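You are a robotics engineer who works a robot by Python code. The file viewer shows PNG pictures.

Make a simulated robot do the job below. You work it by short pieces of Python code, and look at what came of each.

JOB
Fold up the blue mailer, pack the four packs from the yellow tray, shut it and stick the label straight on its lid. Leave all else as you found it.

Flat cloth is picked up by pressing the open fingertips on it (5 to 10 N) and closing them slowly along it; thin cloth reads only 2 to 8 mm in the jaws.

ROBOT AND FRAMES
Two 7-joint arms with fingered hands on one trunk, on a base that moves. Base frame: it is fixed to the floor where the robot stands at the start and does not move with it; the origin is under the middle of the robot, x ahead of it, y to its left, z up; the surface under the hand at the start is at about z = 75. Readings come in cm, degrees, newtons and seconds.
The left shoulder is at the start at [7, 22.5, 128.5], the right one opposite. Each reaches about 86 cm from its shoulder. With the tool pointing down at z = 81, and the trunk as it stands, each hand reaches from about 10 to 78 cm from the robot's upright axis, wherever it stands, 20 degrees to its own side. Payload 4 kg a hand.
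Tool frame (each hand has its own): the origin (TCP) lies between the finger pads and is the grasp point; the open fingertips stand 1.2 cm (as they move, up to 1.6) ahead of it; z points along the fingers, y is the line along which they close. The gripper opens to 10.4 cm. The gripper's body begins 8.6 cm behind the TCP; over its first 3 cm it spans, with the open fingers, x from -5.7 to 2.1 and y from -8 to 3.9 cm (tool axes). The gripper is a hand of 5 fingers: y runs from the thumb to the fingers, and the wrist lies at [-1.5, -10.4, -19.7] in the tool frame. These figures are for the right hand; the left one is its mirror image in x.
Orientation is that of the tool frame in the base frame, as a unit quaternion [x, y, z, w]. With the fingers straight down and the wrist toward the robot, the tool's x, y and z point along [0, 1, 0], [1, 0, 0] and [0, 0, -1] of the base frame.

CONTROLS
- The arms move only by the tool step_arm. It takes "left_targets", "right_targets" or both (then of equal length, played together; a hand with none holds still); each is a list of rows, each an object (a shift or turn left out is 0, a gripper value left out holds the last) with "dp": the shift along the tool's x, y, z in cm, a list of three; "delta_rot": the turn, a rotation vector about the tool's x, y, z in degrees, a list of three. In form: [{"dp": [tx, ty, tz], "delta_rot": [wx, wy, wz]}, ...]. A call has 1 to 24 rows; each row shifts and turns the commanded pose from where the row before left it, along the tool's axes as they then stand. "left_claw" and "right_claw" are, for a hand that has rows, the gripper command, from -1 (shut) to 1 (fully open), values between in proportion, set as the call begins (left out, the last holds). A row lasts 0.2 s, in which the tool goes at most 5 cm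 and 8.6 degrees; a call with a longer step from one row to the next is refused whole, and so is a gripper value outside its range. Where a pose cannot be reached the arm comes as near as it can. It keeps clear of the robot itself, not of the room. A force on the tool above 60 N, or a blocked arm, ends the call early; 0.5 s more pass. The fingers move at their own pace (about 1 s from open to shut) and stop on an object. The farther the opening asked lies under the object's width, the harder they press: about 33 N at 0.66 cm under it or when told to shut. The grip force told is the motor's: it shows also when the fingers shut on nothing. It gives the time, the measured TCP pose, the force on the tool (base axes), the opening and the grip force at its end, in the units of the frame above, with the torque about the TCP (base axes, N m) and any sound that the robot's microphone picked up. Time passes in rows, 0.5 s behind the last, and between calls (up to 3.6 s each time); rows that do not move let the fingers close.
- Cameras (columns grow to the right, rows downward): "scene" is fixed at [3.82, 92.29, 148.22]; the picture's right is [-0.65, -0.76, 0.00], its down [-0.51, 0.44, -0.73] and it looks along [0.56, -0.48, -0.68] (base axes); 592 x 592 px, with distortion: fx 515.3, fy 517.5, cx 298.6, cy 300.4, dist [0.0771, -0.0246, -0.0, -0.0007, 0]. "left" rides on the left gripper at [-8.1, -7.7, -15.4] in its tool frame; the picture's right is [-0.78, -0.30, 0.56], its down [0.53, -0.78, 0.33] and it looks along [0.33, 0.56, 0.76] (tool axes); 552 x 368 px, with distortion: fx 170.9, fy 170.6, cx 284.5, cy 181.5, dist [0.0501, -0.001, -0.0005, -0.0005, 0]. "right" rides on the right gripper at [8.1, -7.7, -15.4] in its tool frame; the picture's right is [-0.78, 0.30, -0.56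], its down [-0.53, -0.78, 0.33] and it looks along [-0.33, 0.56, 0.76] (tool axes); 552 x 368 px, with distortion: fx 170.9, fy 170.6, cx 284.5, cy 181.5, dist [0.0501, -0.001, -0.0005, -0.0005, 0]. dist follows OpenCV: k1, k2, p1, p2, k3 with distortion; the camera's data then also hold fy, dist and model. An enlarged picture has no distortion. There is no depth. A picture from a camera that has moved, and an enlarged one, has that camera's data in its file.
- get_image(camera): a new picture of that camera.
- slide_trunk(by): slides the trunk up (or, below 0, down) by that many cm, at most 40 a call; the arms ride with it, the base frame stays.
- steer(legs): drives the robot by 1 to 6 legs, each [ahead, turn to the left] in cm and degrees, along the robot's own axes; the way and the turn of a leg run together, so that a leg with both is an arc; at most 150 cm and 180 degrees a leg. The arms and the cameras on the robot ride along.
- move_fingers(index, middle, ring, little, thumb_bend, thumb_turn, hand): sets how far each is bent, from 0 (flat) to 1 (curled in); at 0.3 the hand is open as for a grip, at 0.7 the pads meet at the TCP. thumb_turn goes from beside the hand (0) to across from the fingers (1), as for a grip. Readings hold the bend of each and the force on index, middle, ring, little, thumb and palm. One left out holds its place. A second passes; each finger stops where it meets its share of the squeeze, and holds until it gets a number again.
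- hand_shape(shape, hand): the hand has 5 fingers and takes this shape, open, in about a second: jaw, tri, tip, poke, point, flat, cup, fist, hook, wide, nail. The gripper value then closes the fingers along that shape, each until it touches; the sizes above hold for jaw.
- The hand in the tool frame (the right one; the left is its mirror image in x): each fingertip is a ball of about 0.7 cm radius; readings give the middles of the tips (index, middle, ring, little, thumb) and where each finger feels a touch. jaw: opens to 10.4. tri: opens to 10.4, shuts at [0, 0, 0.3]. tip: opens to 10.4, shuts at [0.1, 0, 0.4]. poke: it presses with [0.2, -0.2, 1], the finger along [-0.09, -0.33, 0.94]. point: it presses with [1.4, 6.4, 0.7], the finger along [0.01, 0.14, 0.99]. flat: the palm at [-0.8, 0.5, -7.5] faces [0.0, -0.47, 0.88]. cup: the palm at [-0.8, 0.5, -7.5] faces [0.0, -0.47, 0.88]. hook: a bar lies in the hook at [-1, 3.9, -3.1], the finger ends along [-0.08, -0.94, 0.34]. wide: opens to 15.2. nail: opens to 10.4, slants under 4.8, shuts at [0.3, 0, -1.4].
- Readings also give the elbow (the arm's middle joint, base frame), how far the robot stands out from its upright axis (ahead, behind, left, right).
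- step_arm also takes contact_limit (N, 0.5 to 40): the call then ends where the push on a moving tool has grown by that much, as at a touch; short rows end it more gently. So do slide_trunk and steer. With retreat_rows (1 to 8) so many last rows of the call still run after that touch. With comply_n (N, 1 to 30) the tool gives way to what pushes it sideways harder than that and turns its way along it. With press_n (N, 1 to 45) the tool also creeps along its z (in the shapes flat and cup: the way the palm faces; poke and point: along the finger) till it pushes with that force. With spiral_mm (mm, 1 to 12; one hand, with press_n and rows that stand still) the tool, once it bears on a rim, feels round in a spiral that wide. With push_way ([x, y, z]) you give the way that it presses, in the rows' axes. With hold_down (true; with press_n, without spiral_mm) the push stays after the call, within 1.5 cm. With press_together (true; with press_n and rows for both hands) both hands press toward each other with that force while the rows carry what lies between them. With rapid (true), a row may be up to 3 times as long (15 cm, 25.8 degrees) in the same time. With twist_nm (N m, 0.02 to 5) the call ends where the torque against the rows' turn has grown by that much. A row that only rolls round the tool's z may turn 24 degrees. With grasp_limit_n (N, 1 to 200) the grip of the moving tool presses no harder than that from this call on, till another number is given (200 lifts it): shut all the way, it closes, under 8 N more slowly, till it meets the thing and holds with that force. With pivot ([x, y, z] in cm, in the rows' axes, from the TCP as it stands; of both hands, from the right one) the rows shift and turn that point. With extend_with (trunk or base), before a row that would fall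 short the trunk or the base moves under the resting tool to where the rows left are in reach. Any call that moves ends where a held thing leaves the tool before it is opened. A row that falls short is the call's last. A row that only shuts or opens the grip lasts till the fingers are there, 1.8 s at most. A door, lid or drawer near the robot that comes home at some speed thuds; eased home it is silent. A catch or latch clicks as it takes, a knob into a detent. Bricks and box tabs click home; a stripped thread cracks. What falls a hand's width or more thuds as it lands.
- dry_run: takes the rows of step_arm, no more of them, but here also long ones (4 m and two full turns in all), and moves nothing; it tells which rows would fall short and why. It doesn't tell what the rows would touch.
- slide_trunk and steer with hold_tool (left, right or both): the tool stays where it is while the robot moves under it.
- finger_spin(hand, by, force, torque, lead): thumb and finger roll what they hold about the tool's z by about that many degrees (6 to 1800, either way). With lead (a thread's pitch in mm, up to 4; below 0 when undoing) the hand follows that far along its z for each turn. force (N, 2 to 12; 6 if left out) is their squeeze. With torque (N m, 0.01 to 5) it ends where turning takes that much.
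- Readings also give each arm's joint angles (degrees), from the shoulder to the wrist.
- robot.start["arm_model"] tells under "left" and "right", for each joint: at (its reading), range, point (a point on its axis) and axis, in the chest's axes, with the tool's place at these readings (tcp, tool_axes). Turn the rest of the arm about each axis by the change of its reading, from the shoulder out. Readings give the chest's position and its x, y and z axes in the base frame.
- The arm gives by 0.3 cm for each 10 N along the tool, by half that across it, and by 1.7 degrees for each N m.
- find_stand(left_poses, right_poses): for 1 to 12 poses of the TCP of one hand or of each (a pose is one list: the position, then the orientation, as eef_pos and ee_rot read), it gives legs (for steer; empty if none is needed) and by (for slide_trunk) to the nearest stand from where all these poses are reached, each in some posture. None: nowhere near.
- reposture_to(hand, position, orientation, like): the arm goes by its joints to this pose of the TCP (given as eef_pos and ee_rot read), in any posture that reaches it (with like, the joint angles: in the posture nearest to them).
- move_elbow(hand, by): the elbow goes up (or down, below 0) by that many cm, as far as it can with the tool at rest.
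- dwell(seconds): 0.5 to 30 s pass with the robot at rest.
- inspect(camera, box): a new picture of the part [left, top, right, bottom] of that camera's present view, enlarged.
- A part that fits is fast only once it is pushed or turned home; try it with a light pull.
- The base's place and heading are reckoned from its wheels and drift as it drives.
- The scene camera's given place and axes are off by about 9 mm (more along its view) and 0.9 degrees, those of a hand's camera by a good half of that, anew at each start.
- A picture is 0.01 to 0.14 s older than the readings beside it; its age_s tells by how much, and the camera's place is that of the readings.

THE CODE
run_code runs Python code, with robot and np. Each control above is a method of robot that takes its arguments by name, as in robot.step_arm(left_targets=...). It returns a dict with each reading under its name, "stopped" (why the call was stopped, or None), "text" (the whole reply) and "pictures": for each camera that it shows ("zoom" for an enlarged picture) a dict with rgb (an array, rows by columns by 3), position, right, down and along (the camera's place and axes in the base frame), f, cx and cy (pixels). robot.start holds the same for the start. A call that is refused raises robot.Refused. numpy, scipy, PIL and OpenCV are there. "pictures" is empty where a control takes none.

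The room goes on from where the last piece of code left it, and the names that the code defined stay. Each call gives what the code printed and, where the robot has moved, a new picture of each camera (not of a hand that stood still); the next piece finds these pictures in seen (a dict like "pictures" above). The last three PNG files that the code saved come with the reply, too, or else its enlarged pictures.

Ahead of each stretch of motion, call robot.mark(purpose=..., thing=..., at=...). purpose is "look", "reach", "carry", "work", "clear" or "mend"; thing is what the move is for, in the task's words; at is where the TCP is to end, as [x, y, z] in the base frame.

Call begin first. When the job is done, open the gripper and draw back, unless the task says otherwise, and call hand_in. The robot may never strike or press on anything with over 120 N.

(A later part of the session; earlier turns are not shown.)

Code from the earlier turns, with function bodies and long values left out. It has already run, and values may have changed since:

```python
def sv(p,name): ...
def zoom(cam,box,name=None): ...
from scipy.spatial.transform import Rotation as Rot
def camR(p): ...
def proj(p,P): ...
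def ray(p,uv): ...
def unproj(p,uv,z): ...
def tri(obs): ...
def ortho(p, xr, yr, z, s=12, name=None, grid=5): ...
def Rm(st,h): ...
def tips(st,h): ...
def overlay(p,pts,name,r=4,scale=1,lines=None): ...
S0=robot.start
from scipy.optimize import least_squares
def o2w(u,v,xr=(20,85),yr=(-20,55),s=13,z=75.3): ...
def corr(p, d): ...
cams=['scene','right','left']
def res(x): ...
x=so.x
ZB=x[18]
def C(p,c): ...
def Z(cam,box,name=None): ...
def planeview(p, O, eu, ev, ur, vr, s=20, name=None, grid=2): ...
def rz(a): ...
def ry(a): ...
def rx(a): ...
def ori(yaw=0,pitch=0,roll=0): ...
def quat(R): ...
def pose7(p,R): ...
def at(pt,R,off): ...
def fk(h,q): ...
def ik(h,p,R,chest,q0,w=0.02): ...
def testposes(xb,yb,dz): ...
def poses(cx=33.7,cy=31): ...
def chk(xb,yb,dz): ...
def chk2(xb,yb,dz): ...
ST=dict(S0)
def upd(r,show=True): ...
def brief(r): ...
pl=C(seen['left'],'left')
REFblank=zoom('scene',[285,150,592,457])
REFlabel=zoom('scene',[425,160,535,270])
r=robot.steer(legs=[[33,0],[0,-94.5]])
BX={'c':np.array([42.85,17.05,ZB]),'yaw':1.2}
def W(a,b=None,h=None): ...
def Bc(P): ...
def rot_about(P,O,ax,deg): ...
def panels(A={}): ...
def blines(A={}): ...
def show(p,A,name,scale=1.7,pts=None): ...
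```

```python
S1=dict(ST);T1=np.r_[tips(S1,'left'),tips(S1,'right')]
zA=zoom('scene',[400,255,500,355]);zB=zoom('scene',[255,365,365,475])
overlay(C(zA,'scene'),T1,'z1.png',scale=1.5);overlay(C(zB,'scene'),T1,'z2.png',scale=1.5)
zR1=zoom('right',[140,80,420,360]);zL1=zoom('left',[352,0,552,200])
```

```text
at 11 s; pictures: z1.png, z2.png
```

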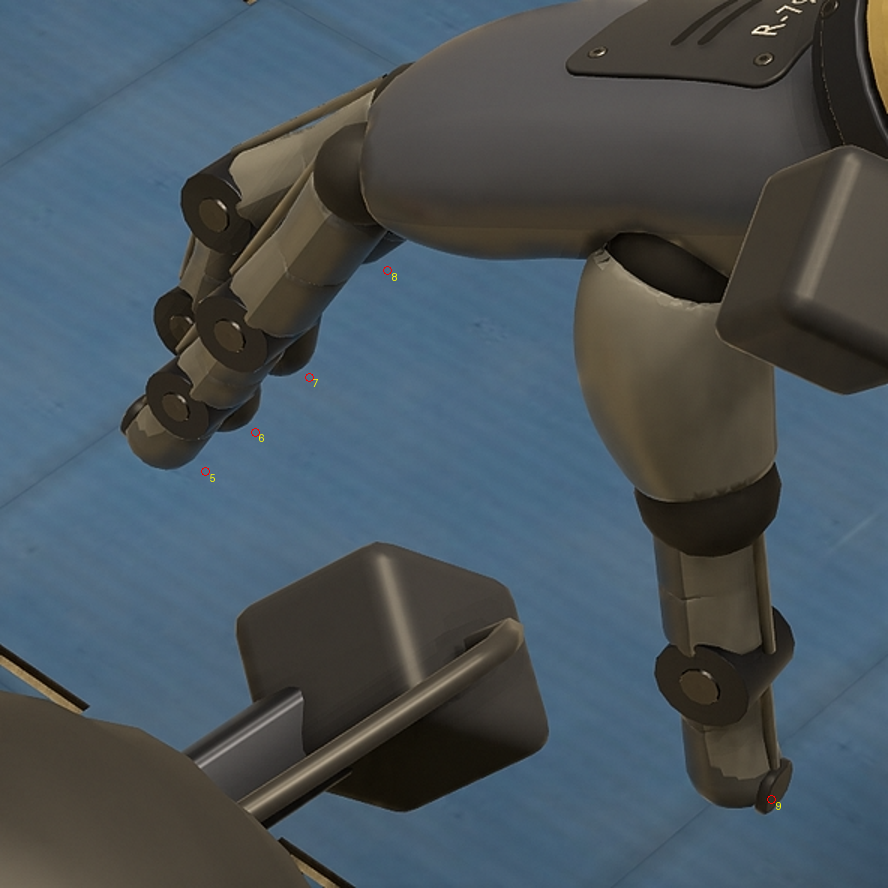

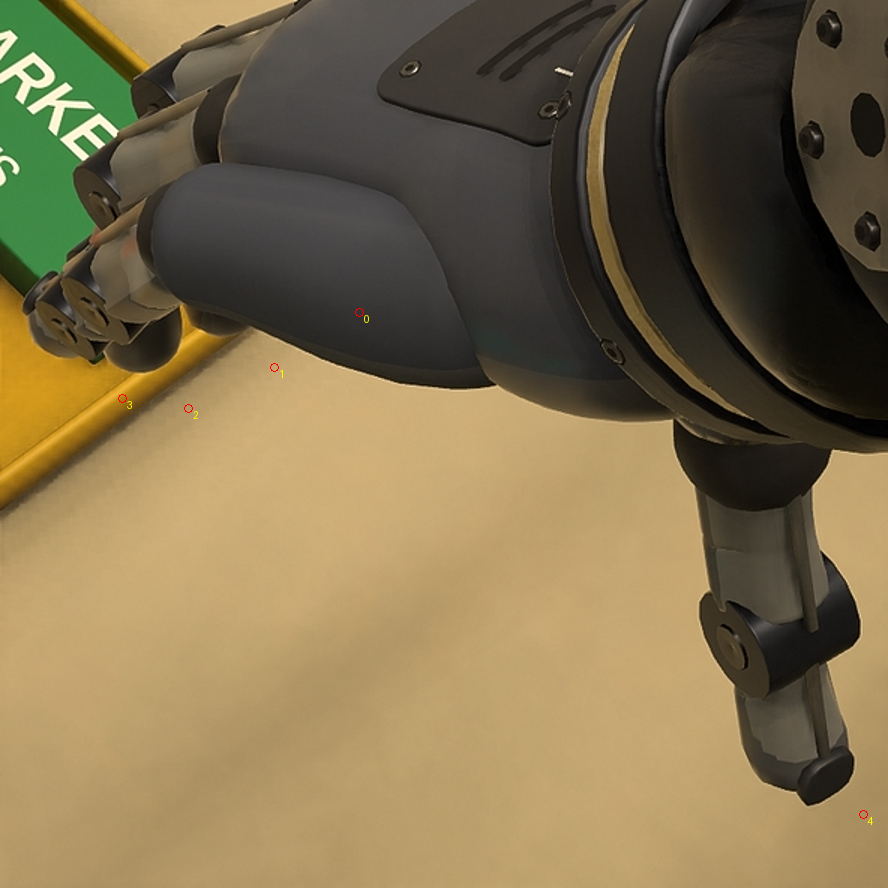

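```python
def xf(p,d):
    # planar move of a camera: d=(dx,dy,deg) about the origin
    q=dict(p);R=rz(d[2]);q['position']=R@np.array(p['position'])+[d[0],d[1],0]
    for k in('right','down','along'):q[k]=R@np.array(p[k])
    return q
N1=[('right',zR1,(217,266),(-7.6,29.45)),('right',zR1,(332,123),(7.6,29.45)),('right',zR1,(328,333),(-8.3,20.8)),('right',zR1,(494,69),(29.1,18.8)),('right',zR1,(479,98),(23.2,18.8)),
('right',zR1,(293,429),(-14.5,20)),('right',zR1,(445,343),(-4.3,12)),('right',zR1,(476,257),(4.3,12)),('right',zR1,(628,441),(-4.3,-12)),('right',zR1,(722,523),(-7.6,-29.45)),
('left',zL1,(565,523),(-7.6,29.45)),('left',zL1,(373,347),(7.6,29.45)),('left',zL1,(335,99),(29.1,18.8)),('left',zL1,(381,124),(23.2,18.8)),('left',zL1,(757,142),(4.3,12)),('left',zL1,(796,420),(-8.3,20.8))]
# the same model points in the scene picture, by the overlay that fitted
SP=[(m,proj(C(REFblank,'scene'),W(*m,0))[0]) for m in set(n[3] for n in N1)]
FN=[(zA,T1[5],(167,429)),(zA,T1[6],(220,393)),(zA,T1[7],(280,338)),(zA,T1[9],(728,763)),(zB,T1[3],(63,322)),(zB,T1[2],(140,331)),(zB,T1[1],(220,293)),(zB,T1[4],(791,738))]
def res2(x):
    r=list(res(x[:39]));d=x[39:42];bx=x[42:46];z=x[18]
    D={c:x[6*i:6*i+6] for i,c in enumerate(cams)}
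    w=lambda m:np.array([bx[0],bx[1],z])+rz(bx[2])@np.array([m[0],m[1],0])*bx[3]
    for m,uv in SP: r+=list((proj(corr(REFblank,D['scene']),w(m))[0]-uv)/1.)
    for c,p,uv,m in N1: r+=list((proj(corr(p,D[c]),rz(d[2])@w(m)+[d[0],d[1],0])[0]-((np.array(uv)+.5)/1.7-.5))/1.5)
    for p,X,uv in FN: r+=list((proj(xf(corr(p,D['scene']),d),X)[0]-np.array(uv)/1.5)/4)
    return np.array(r)
so2=least_squares(res2,np.r_[x,0,0,0,42.85,17.05,1.2,1]);x2=so2.x
print(so2.cost);print(x2[:18].reshape(3,6),x2[18],x2[39:],x2[45]*100);print(np.round(so2.fun[-48:],1))
CAL={c:x2[6*i:6*i+6] for i,c in enumerate(cams)};ZB=x2[18];DR=x2[39:42].copy()
def C(p,c): return xf(corr(p,CAL[c]),DR) if c=='scene' else corr(p,CAL[c])
BX={'c':rz(DR[2])@np.array([x2[42],x2[43],ZB])+[DR[0],DR[1],0],'yaw':x2[44]+DR[2]};print(BX)
ortho(C(REFblank,'scene'),(22,40),(-16,50),ZB-.3,16,'o1.png',grid=2);ortho(C(seen['right'],'right'),(22,72),(20,90),ZB-.3,14,'o2.png');show(C(zR1,'right'),{},'o3.png')
```

```text
21.502768554676393
[[ 0.21 -0.39  1.17  1.03 -0.56 -0.3 ]
 [-0.18  0.14  0.88  0.07  0.3  -0.64]
 [-0.44 -0.18  0.28 -0.3  -0.15 -0.05]] 75.09572075105822 [-0.59 -0.22  0.83 42.88 17.05  1.28  1.  ] 99.6332673974214
[-0.8 -0.  -0.2 -0.5  0.2  0.9 -0.3  0.1  0.1 -0.5 -0.9  0.4  0.1 -1.6 -0.1 -0.  -0.3 -0.  -0.2  1.1 -0.2  0.  -1.1 -0.6 -0.6 -0.5 -0.1 -0.2 -1.2  0.4  1.7
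 -0.9  0.6  0.3  0.2 -0.1 -0.6  0.2 -0.7 -0.6  0.6 -0.1 -0.8  0.5  0.3  0.5 -0.2  0.2]
{'c': array([42.04, 17.45, 75.1 ]), 'yaw': np.float64(2.114839300838982)}
at 11 s; pictures: o1.png, o2.png, o3.png
```

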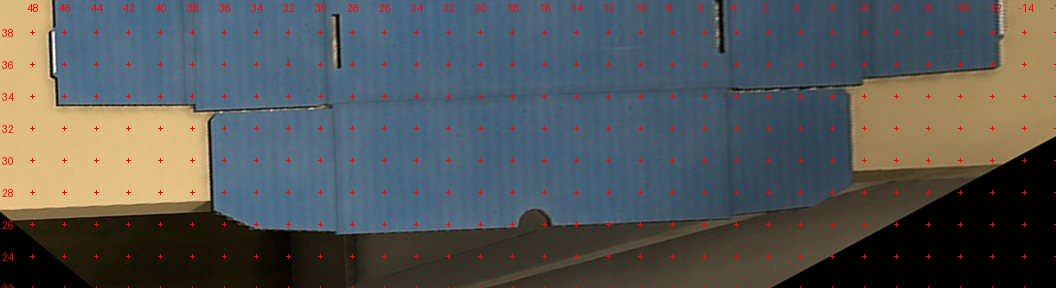

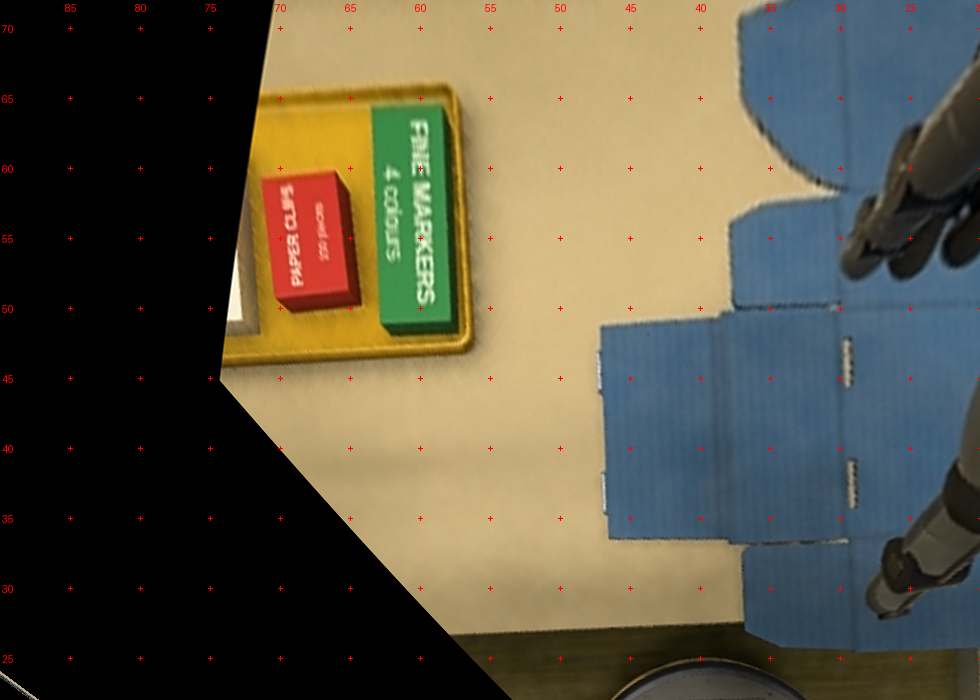

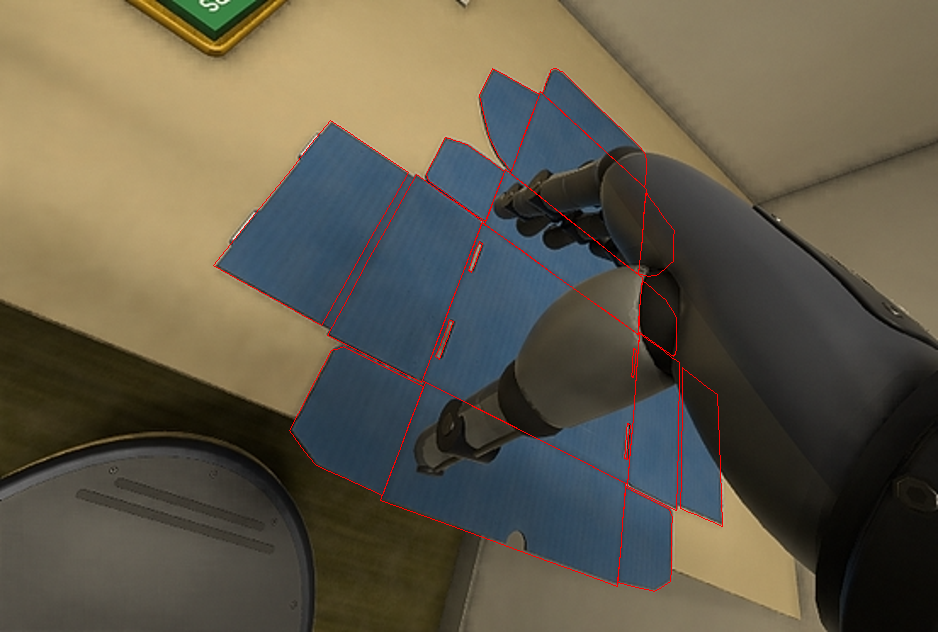

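```python
from scipy.interpolate import CubicSpline,PchipInterpolator
from scipy.spatial.transform import Slerp
ZT=ZB-0.3
def cur(h): return np.array(ST[h+'_eef_pos'],float),Rm(ST,h)
def dense(start,wps,smooth=True,n=400):
    Ps=np.array([start[0]]+[w[0] for w in wps],float);Rs=Rot.from_matrix(np.array([start[1]]+[w[1] for w in wps]))
    d=np.linalg.norm(np.diff(Ps,axis=0),axis=1);a=np.degrees((Rs[:-1].inv()*Rs[1:]).magnitude())
    s=np.r_[0,np.cumsum(np.maximum(np.maximum(d,a*.58),1e-3))];t=np.linspace(0,s[-1],n)
    P=PchipInterpolator(s,Ps)(t) if (smooth and len(s)>2) else np.c_[[np.interp(t,s,Ps[:,i]) for i in range(3)]].T
    R=Slerp(s,Rs)(np.clip(t,0,s[-1]))
    d=np.linalg.norm(np.diff(P,axis=0),axis=1);a=np.degrees((R[:-1].inv()*R[1:]).magnitude())
    return P,R,np.r_[0,np.cumsum(np.maximum(np.maximum(d,a*.58),1e-9))]
def profile(N,ease=True):
    w=np.ones(N)
    if ease and N>=4: w[0]=w[-1]=.4
    if ease and N>=7: w[1]=w[-2]=.8
    return np.r_[0,np.cumsum(w)]/w.sum()
def sample(D,fr):
    P,R,L=D;u=np.interp(fr*L[-1],L,np.arange(len(L)))
    return np.c_[[np.interp(u,np.arange(len(L)),P[:,i]) for i in range(3)]].T,Slerp(np.arange(len(L)),R)(np.clip(u,0,len(L)-1))
def torows(P,R):
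    M=R.as_matrix()
    return [{'dp':[float(v) for v in M[i].T@(P[i+1]-P[i])],'delta_rot':[float(v) for v in np.degrees((R[i].inv()*R[i+1]).as_rotvec())]} for i in range(len(P)-1)]
ZR={'dp':[0.,0.,0.],'delta_rot':[0.,0.,0.]}
def plan(left=None,right=None,v=3.5,smooth=True,ease=True,hold=0,N=None,start={}):
    D={h:dense(start.get(h,cur(h)),w,smooth) for h,w in(('left',left),('right',right)) if w}
    L=max(d[2][-1] for d in D.values())
    if N is None:
        N=1
        while np.diff(profile(N,ease)).max()*L>v: N+=1
    fr=profile(N,ease);out={};paths={}
    for h,d in D.items():
        P,R=sample(d,fr);out[h+'_targets']=torows(P,R)+[ZR]*hold;paths[h]=(P,R)
    return out,paths
def dry(left=None,right=None,**k):
    rows,_=plan(left,right,**k);n=len(next(iter(rows.values())))
    if n>24: rows,_=plan(left,right,N=24,smooth=k.get('smooth',True))
    r=robot.dry_run(**rows);print(n,'rows;',r['text']);return r
def mv(left=None,right=None,v=3.5,smooth=True,ease=True,hold=0,N=None,start={},quiet=False,**kw):
    rows,_=plan(left,right,v,smooth,ease,hold,N,start);n=len(next(iter(rows.values())))
    assert n<=24,n
    r=robot.step_arm(**rows,**kw);upd(r,not quiet);return r
def bori(yaw=0,pitch=0,roll=0): return ori(yaw+BX['yaw'],pitch,roll)
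robot.mark(purpose='reach',thing='blue mailer',at=[float(v) for v in W(-3,.5,1.3)])
upd(robot.slide_trunk(by=-6))
upd(robot.hand_shape(shape='flat',hand='left'));print(ST['left_fingertips'],ST['left_bend'])
dry(right=[(W(-3,.5,3.2),bori())])
```

```text
l p [30.54, 65.05, 86.99] F [-0.3, 0.8, 0.0] M [0.02, -0.01, 0.0] w 10.35 ff [0.1, 0.0, 0.0, 0.0, 0.1, 0.0] el [-8.28, 76.58, 99.26]
r p [33.46, 35.33, 84.87] F [0.6, -1.2, 0.1] M [0.03, 0.0, 0.0] w 10.36 ff [0.0, 0.1, 0.0, 0.0, 0.0, 0.1] el [2.87, 14.77, 89.59]
l p [30.53, 65.05, 86.94] F [-0.6, -0.2, 0.7] M [0.0, 0.0, -0.03] w 0.0 ff [0.0, 0.0, 0.0, 0.0, 0.1, 0.0] el [-8.28, 76.58, 99.26]
r p [33.32, 35.27, 84.74] F [0.2, -0.5, 0.4] M [-0.02, -0.01, 0.0] w 10.36 ff [0.0, 0.1, 0.0, 0.1, 0.0, 0.0] el [3.06, 14.84, 89.77]
[[-1.13, 9.21, -1.96], [1.07, 10.08, -1.43], [3.19, 9.18, -1.78], [5.35, 6.98, -3.02], [-4.7, 5.32, -4.56]] [0.02, 0.04, 0.05, 0.08, 0.33, 0.09]
8 rows; every row is in reach
right fingertips at the last pose, as now bent (base frame): [[44.8, 18.6, 78.0], [44.9, 16.9, 77.9], [45.0, 15.2, 78.3], [44.9, 13.7, 80.2], [33.1, 17.6, 78.1]]
at 13 s; pictures: scene, right, left
```

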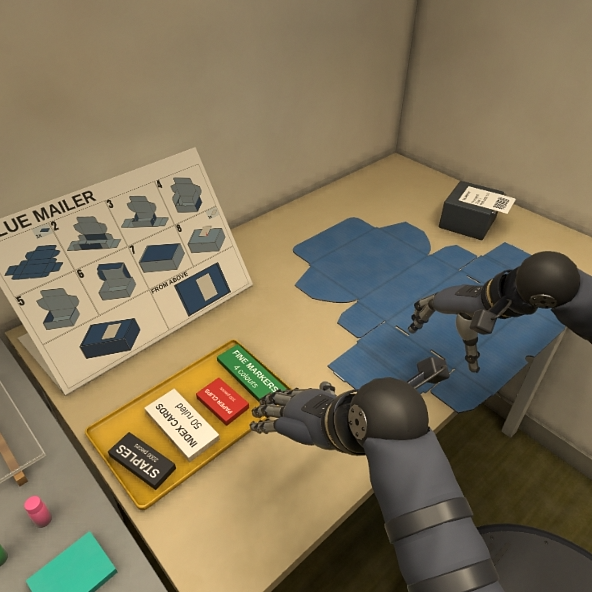

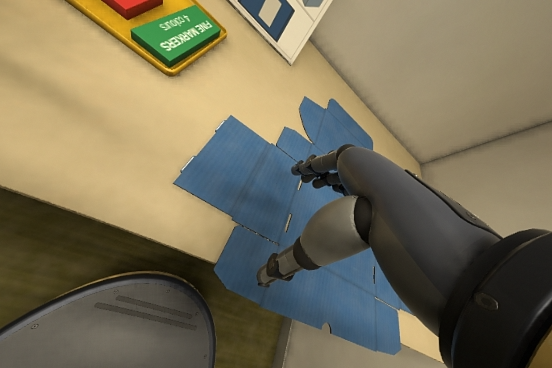

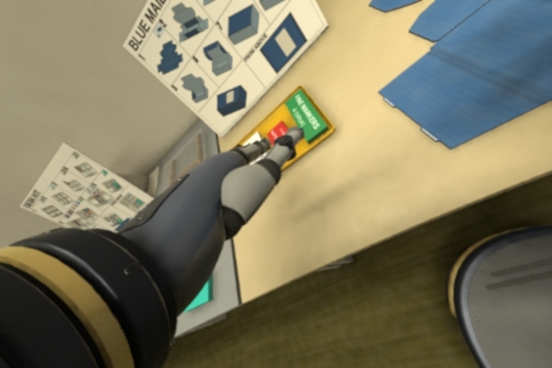

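```python
FTL=np.array(ST['left_fingertips']);MID=FTL[1]
BXF={'c':np.array([32.95,29.5,ZB]),'yaw':2.5}
def WF(a,b,h): return BXF['c']+rz(BXF['yaw'])@np.array([a,b,h])
Rw=ori(-55,4)
pw=at(WF(24.5,21.5,3.5),Rw,MID)
dry(left=[(pw,Rw)],right=[(W(-3,.5,2.6),bori())])
r=mv(left=[(pw,Rw)],right=[(W(-3,.5,2.6),bori())],right_claw=0.35)
print(ST['right_fingertips'],ST['right_bend']);print(Bc(tips(ST,'right')))
```

```text
12 rows; every row is in reach
left fingertips at the last pose, as now bent (base frame): [[54.3, 51.4, 79.1], [56.6, 51.9, 78.7], [57.8, 53.9, 78.9], [58.2, 57.0, 79.9], [49.0, 52.7, 81.4]]
right fingertips at the last pose, as now bent (base frame): [[44.8, 18.6, 77.4], [44.9, 16.9, 77.3], [45.0, 15.2, 77.7], [44.8, 13.7, 79.6], [33.1, 17.6, 77.5]]
  * left joints allow a turn about the tool's z of [130.0, -240.0]
  * right joints allow a turn about the tool's z of [80.0, -240.0]
l p [49.98, 59.51, 76.27] F [0.5, 0.4, 0.5] M [0.01, 0.01, 0.03] w 9.6 ff [0.0, 0.0, 0.1, 0.1, 0.1, 0.0] el [14.25, 74.82, 98.03]
r p [39.01, 17.68, 77.65] F [-0.1, 0.2, -0.2] M [0.04, 0.0, -0.01] w 6.9 ff [0.1, 0.1, 0.0, 0.0, 0.0, 0.0] el [5.27, -4.19, 93.07]
[[0.59, 4.16, 0.39], [-1.11, 4.22, 0.41], [-2.61, 4.36, 0.02], [-4.29, 4.34, -1.28], [-0.18, -4.34, 0.29]] [0.43, 0.43, 0.43, 0.43, 0.44, 0.99]
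[[ 1.14  0.95  2.16]
 [ 1.21 -0.75  2.14]
 [ 1.35 -2.25  2.53]
 [ 1.34 -3.93  3.83]
 [-7.36  0.15  2.26]]
at 16 s; pictures: scene, right, left
```

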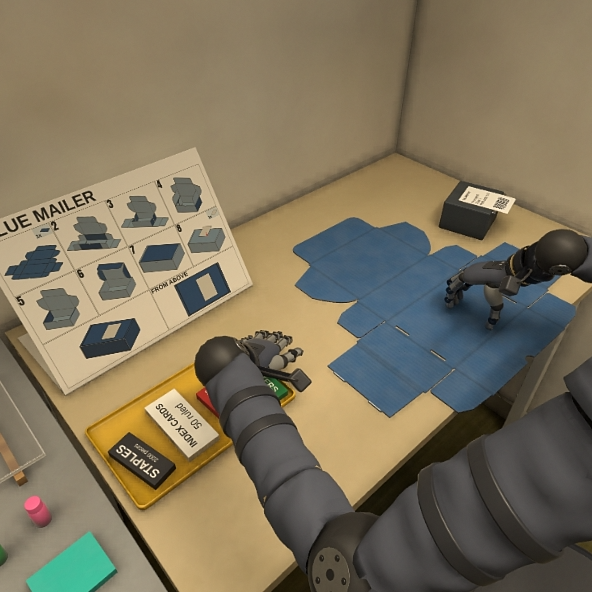

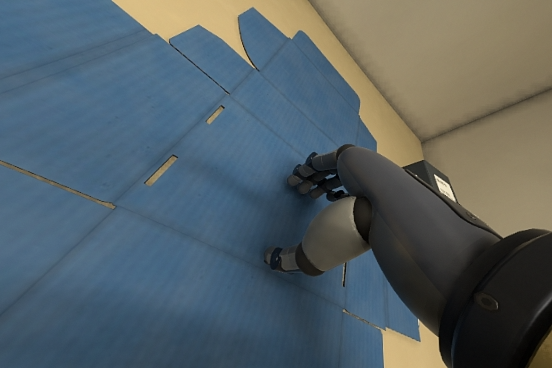

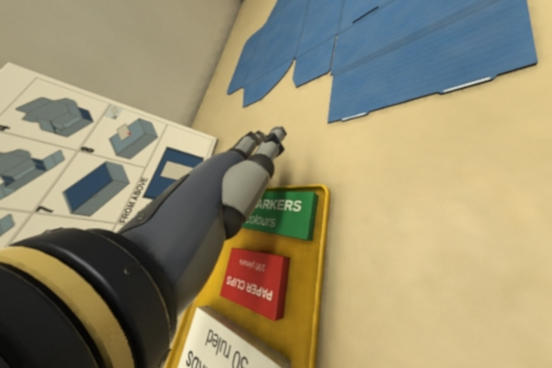

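```python
p,R=cur('right')
robot.mark(purpose='work',thing='blue mailer (hold its floor down)',at=[float(p[0]),float(p[1]),76.1])
r=mv(right=[(p+[0,0,-1.0],R)],N=3,hold=5,press_n=10,hold_down=True);print(r['text'])
print(Bc(tips(ST,'right')))
```

```text
* left_mean force [-0.09, -0.26, 0.06]
  * right_mean force [0.44, -1.8, 11.3]
  * right_still pressing with 10
  * right_touch [None, [-0.91, 3.99, 1.19], None, None, [0.4, -4.8, 1.14]]
  * right joints allow a turn about the tool's z of [80.0, -240.0]
l p [49.86, 59.58, 76.42] F [1.0, -0.5, 0.3] M [0.02, 0.0, 0.0] w 9.6 ff [0.1, 0.0, 0.1, 0.1, 0.0, 0.0] el [14.25, 74.82, 98.03]
r p [39.09, 17.75, 76.49] F [-2.1, -1.3, 7.8] M [-0.07, -0.28, -0.01] w 6.97 ff [0.1, 7.7, 0.0, 0.0, 0.7, 0.0] el [5.14, -4.0, 92.79]
clock: 18.3
left_eef_pos: [49.86, 59.58, 76.42]
left_ee_rot: [0.954, 0.299, 0.009, 0.032]
left_ft_force: [1.0, -0.5, 0.3]
left_mean force: [-0.09, -0.26, 0.06]
left_moment: [0.02, 0.0, 0.0]
left_gripper_width: 9.6
left_finger_force: 0.1
left_shape: flat
left_bend: [0.01, 0.0, 0.0, 0.03, 0.7, 0.0]
left_finger forces: [0.1, 0.0, 0.1, 0.1, 0.0, 0.0]
left_fingertips: [[-1.18, 9.55, -2.45], [1.12, 10.55, -1.93], [3.31, 9.69, -2.46], [5.44, 7.28, -3.31], [-3.99, 5.75, -4.72]]
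left_joint angles: [22.9, 36.4, -26.2, 78.3, 73.2, -59.7, -53.2]
left_elbow: [14.25, 74.82, 98.03]
right_eef_pos: [39.09, 17.75, 76.49]
right_ee_rot: [0.693, 0.721, 0.001, 0.002]
right_ft_force: [-2.1, -1.3, 7.8]
right_mean force: [0.44, -1.8, 11.3]
right_still pressing with: 10
right_moment: [-0.07, -0.28, -0.01]
right_gripper_width: 6.97
right_finger_force: 0.1
right_shape: jaw
right_bend: [0.43, 0.44, 0.43, 0.43, 0.43, 0.99]
right_finger forces: [0.1, 7.7, 0.0, 0.0, 0.7, 0.0]
right_fingertips: [[0.59, 4.16, 0.39], [-1.11, 4.22, 0.41], [-2.61, 4.36, 0.02], [-4.29, 4.34, -1.28], [-0.02, -4.34, 0.31]]
right_touch: [-, [-0.91, 3.99, 1.19], -, -, [0.4, -4.8, 1.14]]
right_joint angles: [-1.8, 27.8, -31.5, 117.3, -1.0, -70.6, 40.9]
right_elbow: [5.14, -4.0, 92.79]
right joints allow a turn about the tool's z of: [80.0, -240.0]
trunk travel left (down, up): [-72.0, 22.0]
robot x, y, heading: [-4.37, 32.82, 1.5]
stands out: [64.1, 27.0, 49.0, 44.5]
chest position: [-3.99, 32.98, 122.48]
chest axes: [[0.9995, 0.0306, 0.0007], [-0.0306, 0.9995, -0.0002], [-0.0007, 0.0001, 1.0]]
[[ 1.22  1.01  1.02]
 [ 1.29 -0.69  1.  ]
 [ 1.43 -2.19  1.4 ]
 [ 1.41 -3.87  2.7 ]
 [-7.27  0.38  1.07]]
at 18 s; pictures: scene, right
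```

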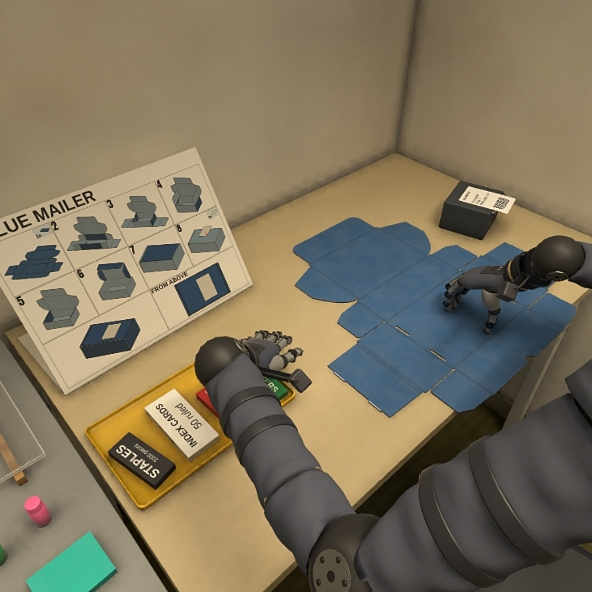

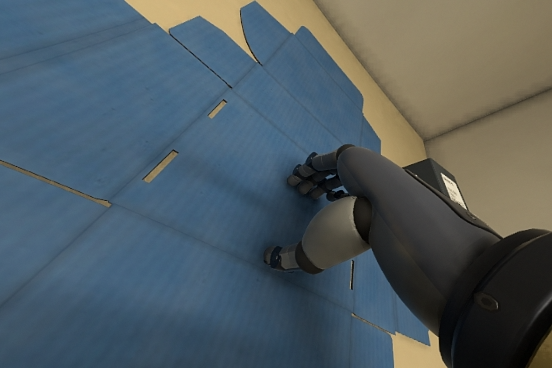

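```python
def res3(x): return np.r_[res2(x),(x[18]-75.3)/.02]
so3=least_squares(res3,x2);x2=so3.x;print(so3.cost,x2[:18].reshape(3,6),x2[39:])
CAL={c:x2[6*i:6*i+6] for i,c in enumerate(cams)};ZB=75.3;ZT=75.0;DR=x2[39:42].copy()
BX={'c':rz(DR[2])@np.array([x2[42],x2[43],ZB])+[DR[0],DR[1],0],'yaw':x2[44]+DR[2]};print(BX);BXF['c'][2]=ZB
def brief(r):
    if r.get('stopped'): print('STOPPED',r['stopped'])
    known=set(S0.keys())
    for k in r:
        if k not in known and 'joints allow' not in k: print('  *',k,r[k])
    for h in('left','right'):
        if h+'_eef_pos' in r:
            print(h[0],'p',r[h+'_eef_pos'],'F',r[h+'_ft_force'],'M',r[h+'_moment'],'w',r[h+'_gripper_width'],'ff',r[h+'_finger forces'],'el',r[h+'_elbow'])
p,R=cur('right');d=BXF['c']-BX['c']
tgt=p+d
robot.mark(purpose='carry',thing='blue mailer (slide it to the table edge)',at=[float(v) for v in tgt])
r=mv(right=[(p+d*.08,ori(2.2,.8)),(tgt,ori(2.6,.8))],v=1.4,hold=2,press_n=10,hold_down=True)
BX=dict(BXF);print(Bc(tips(ST,'right')))
```

```text
22.70881111397501 [[ 0.16 -0.33  1.35  1.1  -0.48 -0.29]
 [-0.18  0.11  0.77  0.08  0.27 -0.6 ]
 [-0.45 -0.16  0.23 -0.26 -0.2  -0.04]] [-0.6  -0.17  0.86 42.79 17.16  1.23  0.99]
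{'c': array([41.93, 17.62, 75.3 ]), 'yaw': np.float64(2.086418321500451)}
  * left_mean force [0.06, -0.02, 0.02]
  * right_mean force [2.57, -3.5, 10.61]
  * right_still pressing with 10
  * right_touch [[0.96, 4.36, 1.2], [-0.82, 4.34, 1.21], None, None, [0.14, -4.34, 1.07]]
l p [49.89, 59.55, 76.4] F [-0.8, -0.3, 0.1] M [0.04, 0.0, -0.03] w 9.6 ff [0.0, 0.0, 0.1, 0.0, 0.0, 0.0] el [14.25, 74.82, 98.03]
r p [30.31, 29.53, 76.48] F [0.8, -2.7, 9.8] M [-0.03, 0.19, 0.04] w 6.68 ff [0.3, 2.3, 0.0, 0.0, 6.6, 0.0] el [-0.05, 4.97, 90.5]
[[ 1.51  0.71  0.84]
 [ 1.69 -1.12  0.78]
 [ 1.73 -2.45  1.2 ]
 [ 1.7  -4.13  2.5 ]
 [-6.54 -0.13  0.86]]
at 22 s; pictures: scene, right
```

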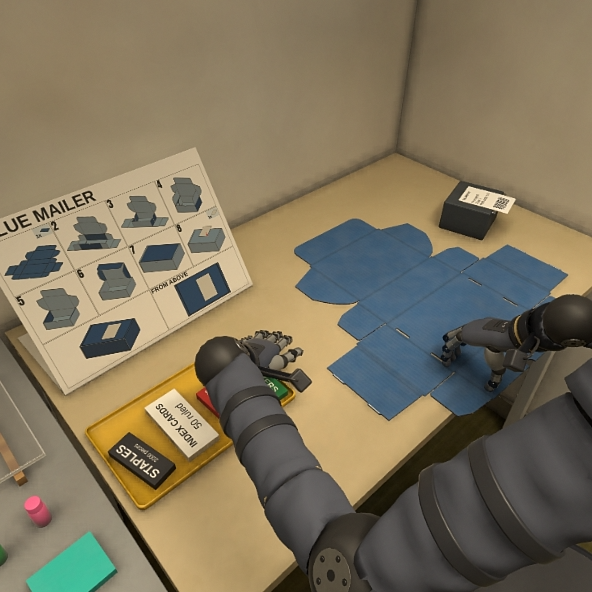

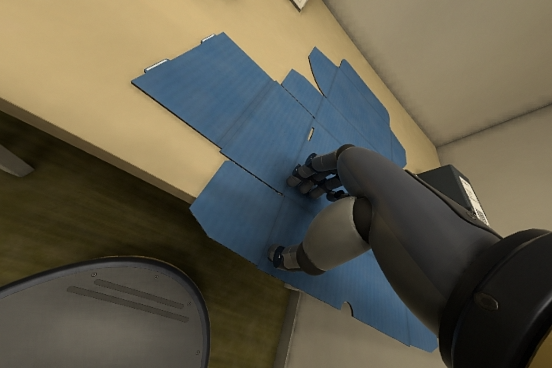

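```python
from scipy.ndimage import distance_transform_edt,map_coordinates,gaussian_filter
def bluesd(p):
    im=gaussian_filter(p['rgb'].astype(float),(.7,.7,0));m=(im[...,2]>im[...,0]*1.08+4)&(im[...,2]>50)
    return distance_transform_edt(~m)-distance_transform_edt(m)+np.where(m,.5,-.5)
def seg(P,idx,n=5):
    return np.concatenate([np.linspace(P[i],P[(i+1)%len(P)],n+2)[1:-1] for i in idx])
def outline(A,keys):
    D=panels(A);E={'iL':[0,1,2],'iR':[0,1,2],'wL':[2,3,4],'wR':[2,3,4],'tuck':[1,4,7],'ebL':[2,3],'ebR':[2,3],'efL':[2],'efR':[2],'front':[2]}
    return np.concatenate([seg(D[k],E[k]) for k in keys])
def fitpose(pics,keys,A={},c0=None,yaw0=None):
    pts=outline(A,keys);sds=[bluesd(p) for p in pics]
    x0=np.r_[(BX['c'] if c0 is None else c0)[:2],BX['yaw'] if yaw0 is None else yaw0]
    def f(x):
        P=np.array([x[0],x[1],ZB])+pts@rz(x[2]).T;r=[]
        for p,sd in zip(pics,sds):
            uv=proj(p,P);r+=list(map_coordinates(sd,[uv[:,1],uv[:,0]],order=1,mode='constant',cval=20))
        return np.array(r)
    for sc in(6,2,1): x0=least_squares(f,x0,loss='cauchy',f_scale=sc,diff_step=1e-3).x
    r=f(x0);print('pose',x0,'inl',(abs(r)<1.5).mean())
    return {'c':np.array([x0[0],x0[1],ZB]),'yaw':x0[2]}
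allk=['iL','iR','wL','wR','tuck','ebL','ebR','efL']
fitpose([C(REFblank,'scene')],allk,c0=np.array([42,17.5]),yaw0=2)
zs=Z('scene',[285,150,592,457]);BX=fitpose([zs],allk,c0=np.array([41.5,17.5]),yaw0=2)
zr=Z('right',[110,10,450,350]);fitpose([zr],['iL','wL','ebL','efL','front'])
show(zs,{},'o1.png',1.5);show(zr,{},'o2.png',1.5)
```

```text
pose [41.79 17.53  2.09] inl 0.83
pose [41.19 18.    1.55] inl 0.87
pose [41.33 17.94  1.47] inl 0.96
at 22 s; pictures: o1.png, o2.png
```

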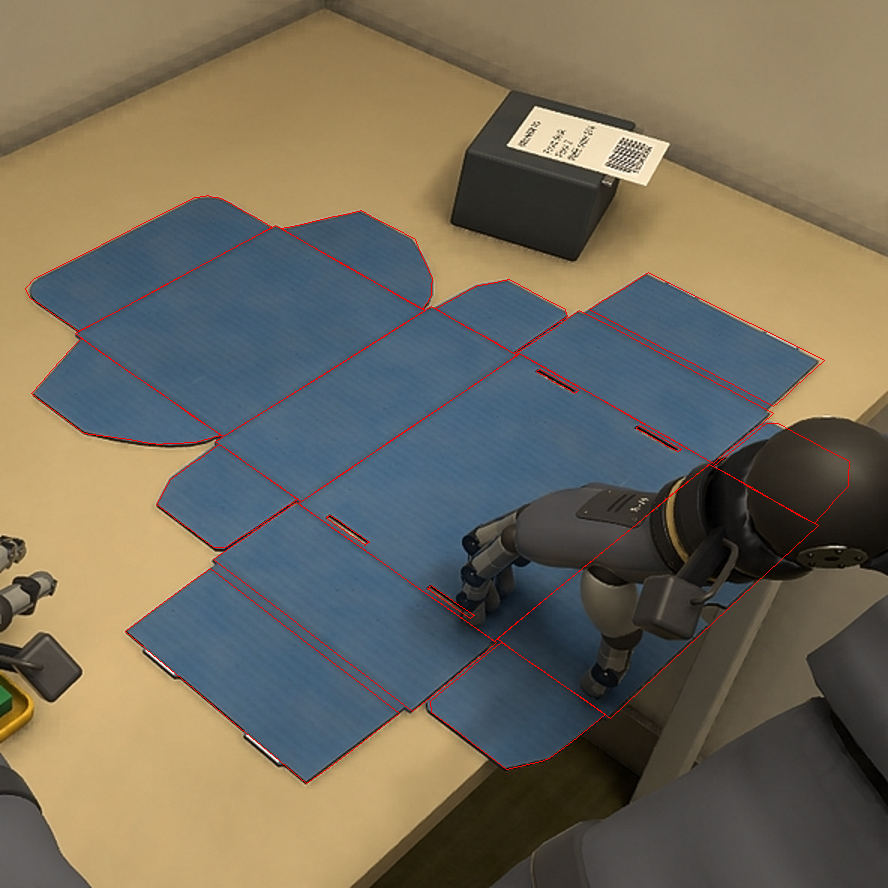

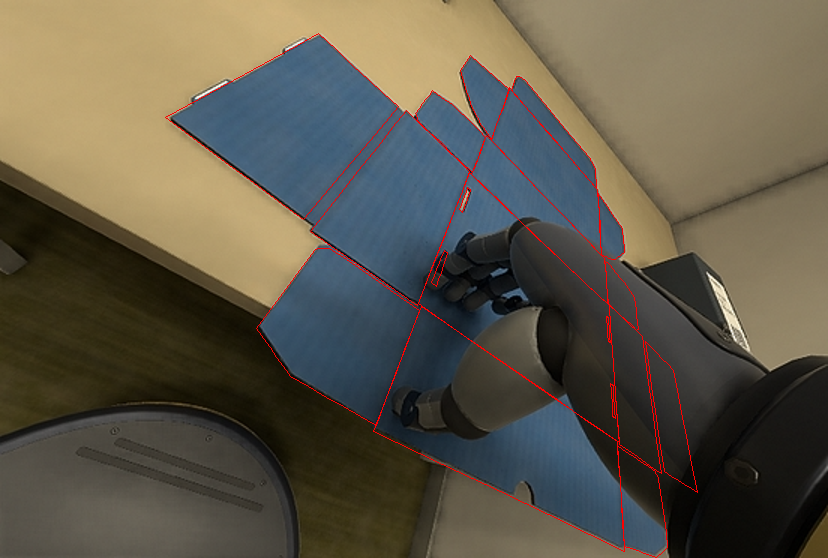

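```python
pl=C(REFlabel,'scene')
for b,t in(((79,360),(107,226)),((314,431),(351,294))):
    B=unproj(pl,b,ZT)[0];zs_=np.linspace(76,90,141);e=[np.linalg.norm(unproj(pl,t,z)[0][:2]-B[:2]) for z in zs_];print(B,zs_[np.argmin(e)],min(e))
LABuv=[(183,217),(236,142),(488,210),(443,290)]
for z in(82,83,84): print(z,unproj(pl,LABuv,z)[:,:2].ravel(),unproj(pl,[(107,226),(351,294),(192,113),(422,175)],z)[:,:2].ravel())
zq=Z('right',[405,155,505,255]);overlay(zq,unproj(pl,LABuv,83),'z1.png',scale=2)
```

```text
[64.79 -4.83 75.  ] 82.1 0.028970334570435102
[54.47 -8.44 75.  ] 82.1 0.08167130760764062
82 [ 63.22  -8.18  65.85 -15.5   54.9  -19.21  52.31 -11.92] [ 64.89  -4.94  54.64  -8.59  68.86 -16.15  58.59 -19.58]
83 [ 62.3   -6.66  64.89 -13.88  54.1  -17.53  51.55 -10.34] [ 63.94  -3.48  53.84  -7.07  67.85 -14.51  57.73 -17.89]
84 [ 61.37  -5.14  63.92 -12.25  53.3  -15.84  50.79  -8.77] [ 62.99  -2.01  53.05  -5.54  66.84 -12.87  56.88 -16.2 ]
at 22 s; pictures: z1.png
```

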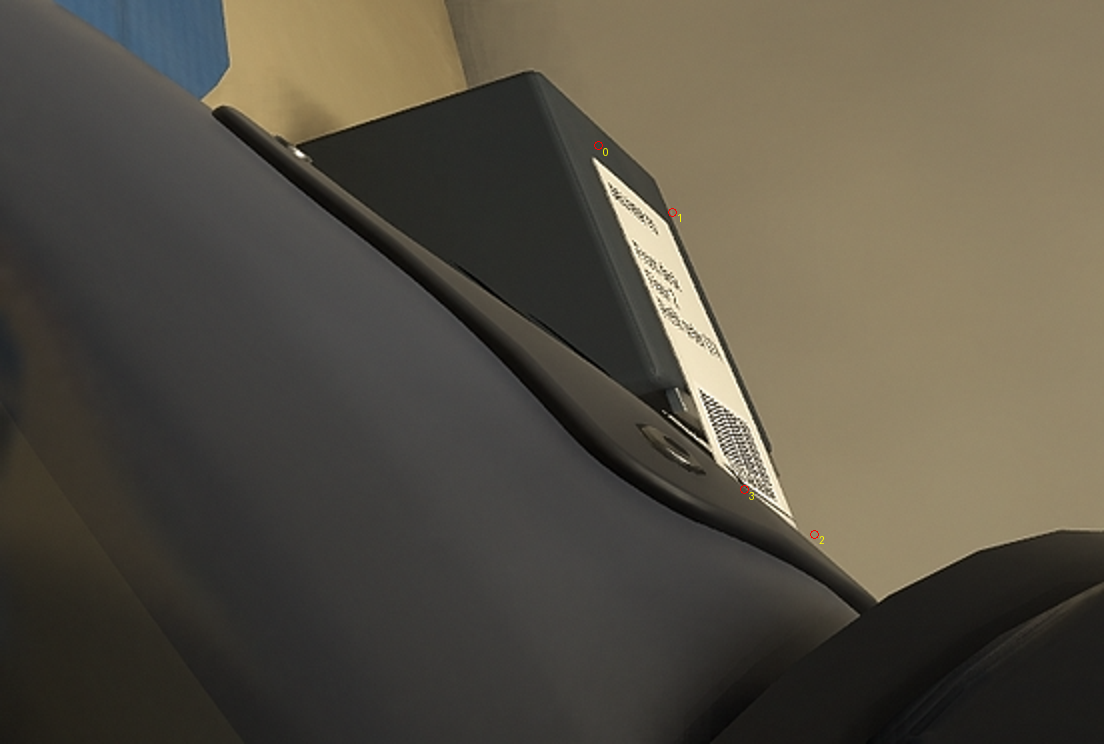

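```python
_pan=panels
def panels(A={}): return {k:v*0.994 for k,v in _pan(A).items()}
BX={'c':np.array([41.28,17.97,ZB]),'yaw':1.5}
def tipT(h,i): return np.array(ST[h+'_fingertips'][i],float)
Rr=bori(0,-10,-6);Rl=bori(-15,-20)
IR=tipT('right',0);ML=tipT('left',1)
p,R=cur('right');pl_,Rl_=cur('left')
gr=W(9.5,-21.2,0.62);gl=W(9.2,25.3,0.62)
rp=[(p+[1.5,-2,3],R),(at(gr+[-3,5,3.2],Rr,IR),Rr),(at(gr+[0,0,1.5],Rr,IR),Rr),(at(gr,Rr,IR),Rr)]
lp=[(at(gl+[1,1,3],Rl,ML),Rl),(at(gl,Rl,ML),Rl)]
dry(left=lp,right=rp)
robot.mark(purpose='mend',thing='blue mailer (fingers behind its back edges, as it did not follow by friction)',at=[float(v) for v in rp[-1][0]])
r=mv(left=lp,right=rp,v=3.5)
print(Bc(tips(ST,'right')),Bc(tips(ST,'left')))
```

```text
14 rows; every row is in reach
left fingertips at the last pose, as now bent (base frame): [[48.7, 41.4, 76.9], [49.9, 43.4, 76.0], [49.8, 45.7, 76.8], [48.4, 48.2, 78.4], [45.2, 39.3, 80.3]]
right fingertips at the last pose, as now bent (base frame): [[50.9, -2.9, 75.3], [51.2, -4.6, 75.5], [51.3, -6.1, 76.0], [51.7, -7.5, 77.4], [43.1, -3.9, 76.9]]
  * right_touch [[0.98, 4.3, 1.14], None, None, None, None]
l p [39.27, 44.83, 77.72] F [0.3, -0.7, 0.4] M [0.0, -0.02, -0.04] w 9.6 ff [0.0, 0.0, 0.0, 0.0, 0.1, 0.0] el [13.52, 66.48, 93.53]
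r p [47.27, -3.59, 76.9] F [-0.5, 0.7, 8.8] M [0.11, -0.34, 0.04] w 6.91 ff [8.8, 0.0, 0.0, 0.1, 0.1, 0.0] el [9.96, -9.96, 97.88]
[[  9.32 -21.13   0.51]
 [  9.5  -22.88   0.63]
 [  9.76 -24.31   1.12]
 [  9.98 -25.85   2.56]
 [  1.19 -21.77   1.99]] [[ 7.87 23.22  1.5 ]
 [ 9.2  25.24  0.67]
 [ 9.16 27.52  1.46]
 [ 7.83 30.08  2.97]
 [ 4.43 21.24  4.93]]
at 25 s; pictures: scene, right, left
```

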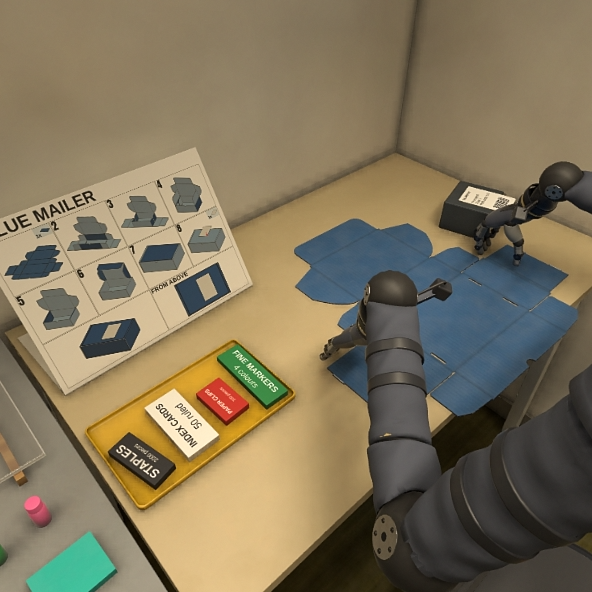

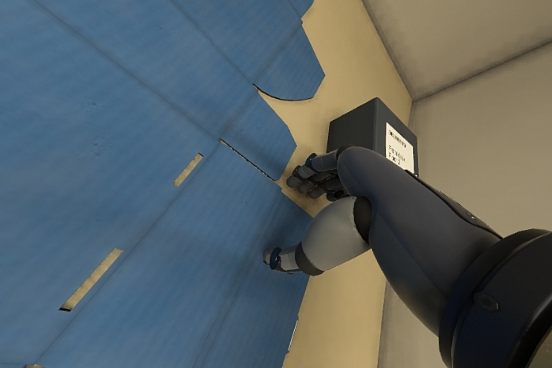

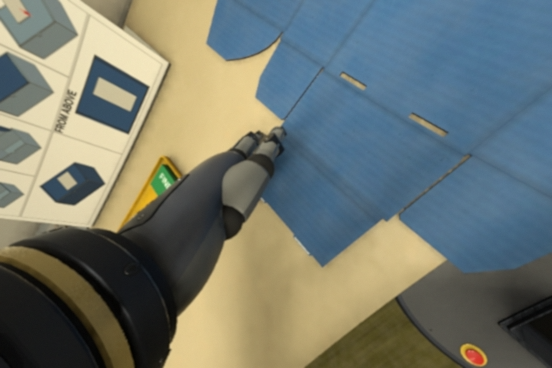

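```python
r=robot.dry_run(left_targets=[ZR],right_targets=[ZR]);print(r)
print(tips(ST,'right'),tips(ST,'left'))
```

```text
{'stopped': None, 'text': 'every row is in reach\nleft fingertips at the last pose, as now bent (base frame): [[48.7, 41.4, 76.9], [49.9, 43.4, 76.0], [49.8, 45.7, 76.8], [48.3, 48.2, 78.3], [45.2, 39.3, 80.3]]\nright fingertips at the last pose, as now bent (base frame): [[50.8, -2.9, 75.4], [51.1, -4.5, 75.5], [51.3, -6.1, 76.0], [51.7, -7.5, 77.4], [42.7, -3.6, 77.0]]', 'every row is in reach': '', 'left fingertips at the last pose, as now bent (base frame)': [[48.7, 41.4, 76.9], [49.9, 43.4, 76.0], [49.8, 45.7, 76.8], [48.3, 48.2, 78.3], [45.2, 39.3, 80.3]], 'right fingertips at the last pose, as now bent (base frame)': [[50.8, -2.9, 75.4], [51.1, -4.5, 75.5], [51.3, -6.1, 76.0], [51.7, -7.5, 77.4], [42.7, -3.6, 77.0]], 'pictures': {}}
[[51.15 -2.91 75.81]
 [51.38 -4.66 75.93]
 [51.68 -6.08 76.42]
 [51.93 -7.61 77.86]
 [43.04 -3.76 77.29]] [[48.54 41.39 76.8 ]
 [49.82 43.45 75.97]
 [49.72 45.72 76.76]
 [48.32 48.24 78.27]
 [45.15 39.32 80.23]]
at 25 s; pictures: scene
```

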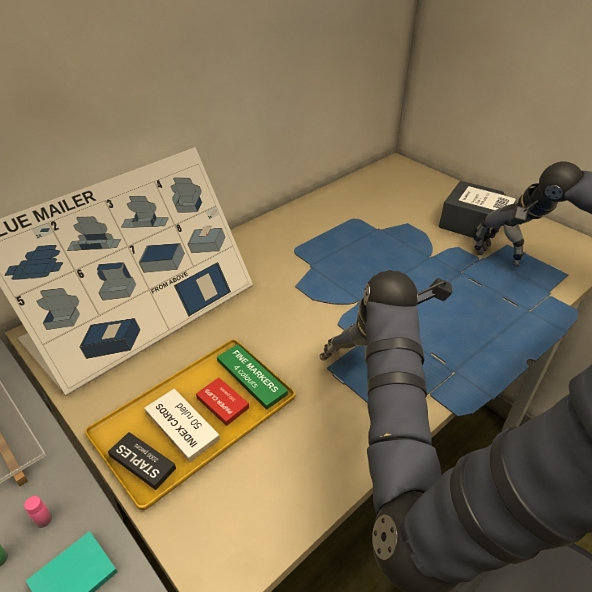

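```python
def meas(h): return np.array(ST[h+'_eef_pos'],float),Rm(ST,h)
def cur(h):
    p,R=meas(h);M=np.array(ST[h+'_moment'],float)
    if np.linalg.norm(M)>.1: R=Rot.from_rotvec(-np.radians(1.7*M)).as_matrix()@R
    r=robot.dry_run(**{h+'_targets':[ZR]})
    T=np.array(r[h+' fingertips at the last pose, as now bent (base frame)'],float)
    return (T[:4]-np.array(ST[h+'_fingertips'])[:4]@R.T).mean(0),R
print(cur('right')[0],meas('right')[0],cur('left')[0],meas('left')[0])
Rr=bori(0,-10,-6);Rl=bori(-15,-20)
r0=W(8.95,-20.6,.55);r1=WF(8.8,-20.45,.55);l0=W(8.5,25.3,.55);l1=WF(8.35,25.3,.55)
rp=[(at(r0,Rr,IR),Rr),(at(r1,Rr,IR),Rr)];lp=[(at(l0,Rl,ML),Rl),(at(l1,Rl,ML),Rl)]
robot.mark(purpose='carry',thing='blue mailer (pull it to the table edge)',at=[float(v) for v in rp[-1][0]])
r=mv(left=lp,right=rp,v=1.2)
zs=Z('scene',[285,200,592,507]);BX=fitpose([zs],['iL','iR','wL','wR','tuck','ebL','ebR'],c0=BXF['c'],yaw0=2.5);show(zs,{},'o1.png',1.5)
```

```text
[46.97 -3.52 76.51] [47.27 -3.59 76.9 ] [39.35 44.8  77.77] [39.27 44.83 77.72]
  * left_touch [None, [0.99, 10.83, -1.36], None, None, None]
  * right_touch [[0.71, 4.41, 1.12], None, None, None, None]
l p [29.7, 56.64, 77.65] F [-0.2, -0.9, 1.0] M [-0.06, -0.08, -0.06] w 9.6 ff [0.0, 0.6, 0.1, 0.0, 0.0, 0.0] el [2.71, 78.0, 97.94]
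r p [38.73, 8.85, 77.07] F [0.6, -1.4, 2.9] M [0.0, -0.13, -0.06] w 7.19 ff [3.1, 0.1, 0.0, 0.0, 0.0, 0.0] el [5.43, -6.61, 94.32]
pose [35.81 29.56 -2.61] inl 0.8105263157894737
at 29 s; pictures: scene, right, left, o1.png
```

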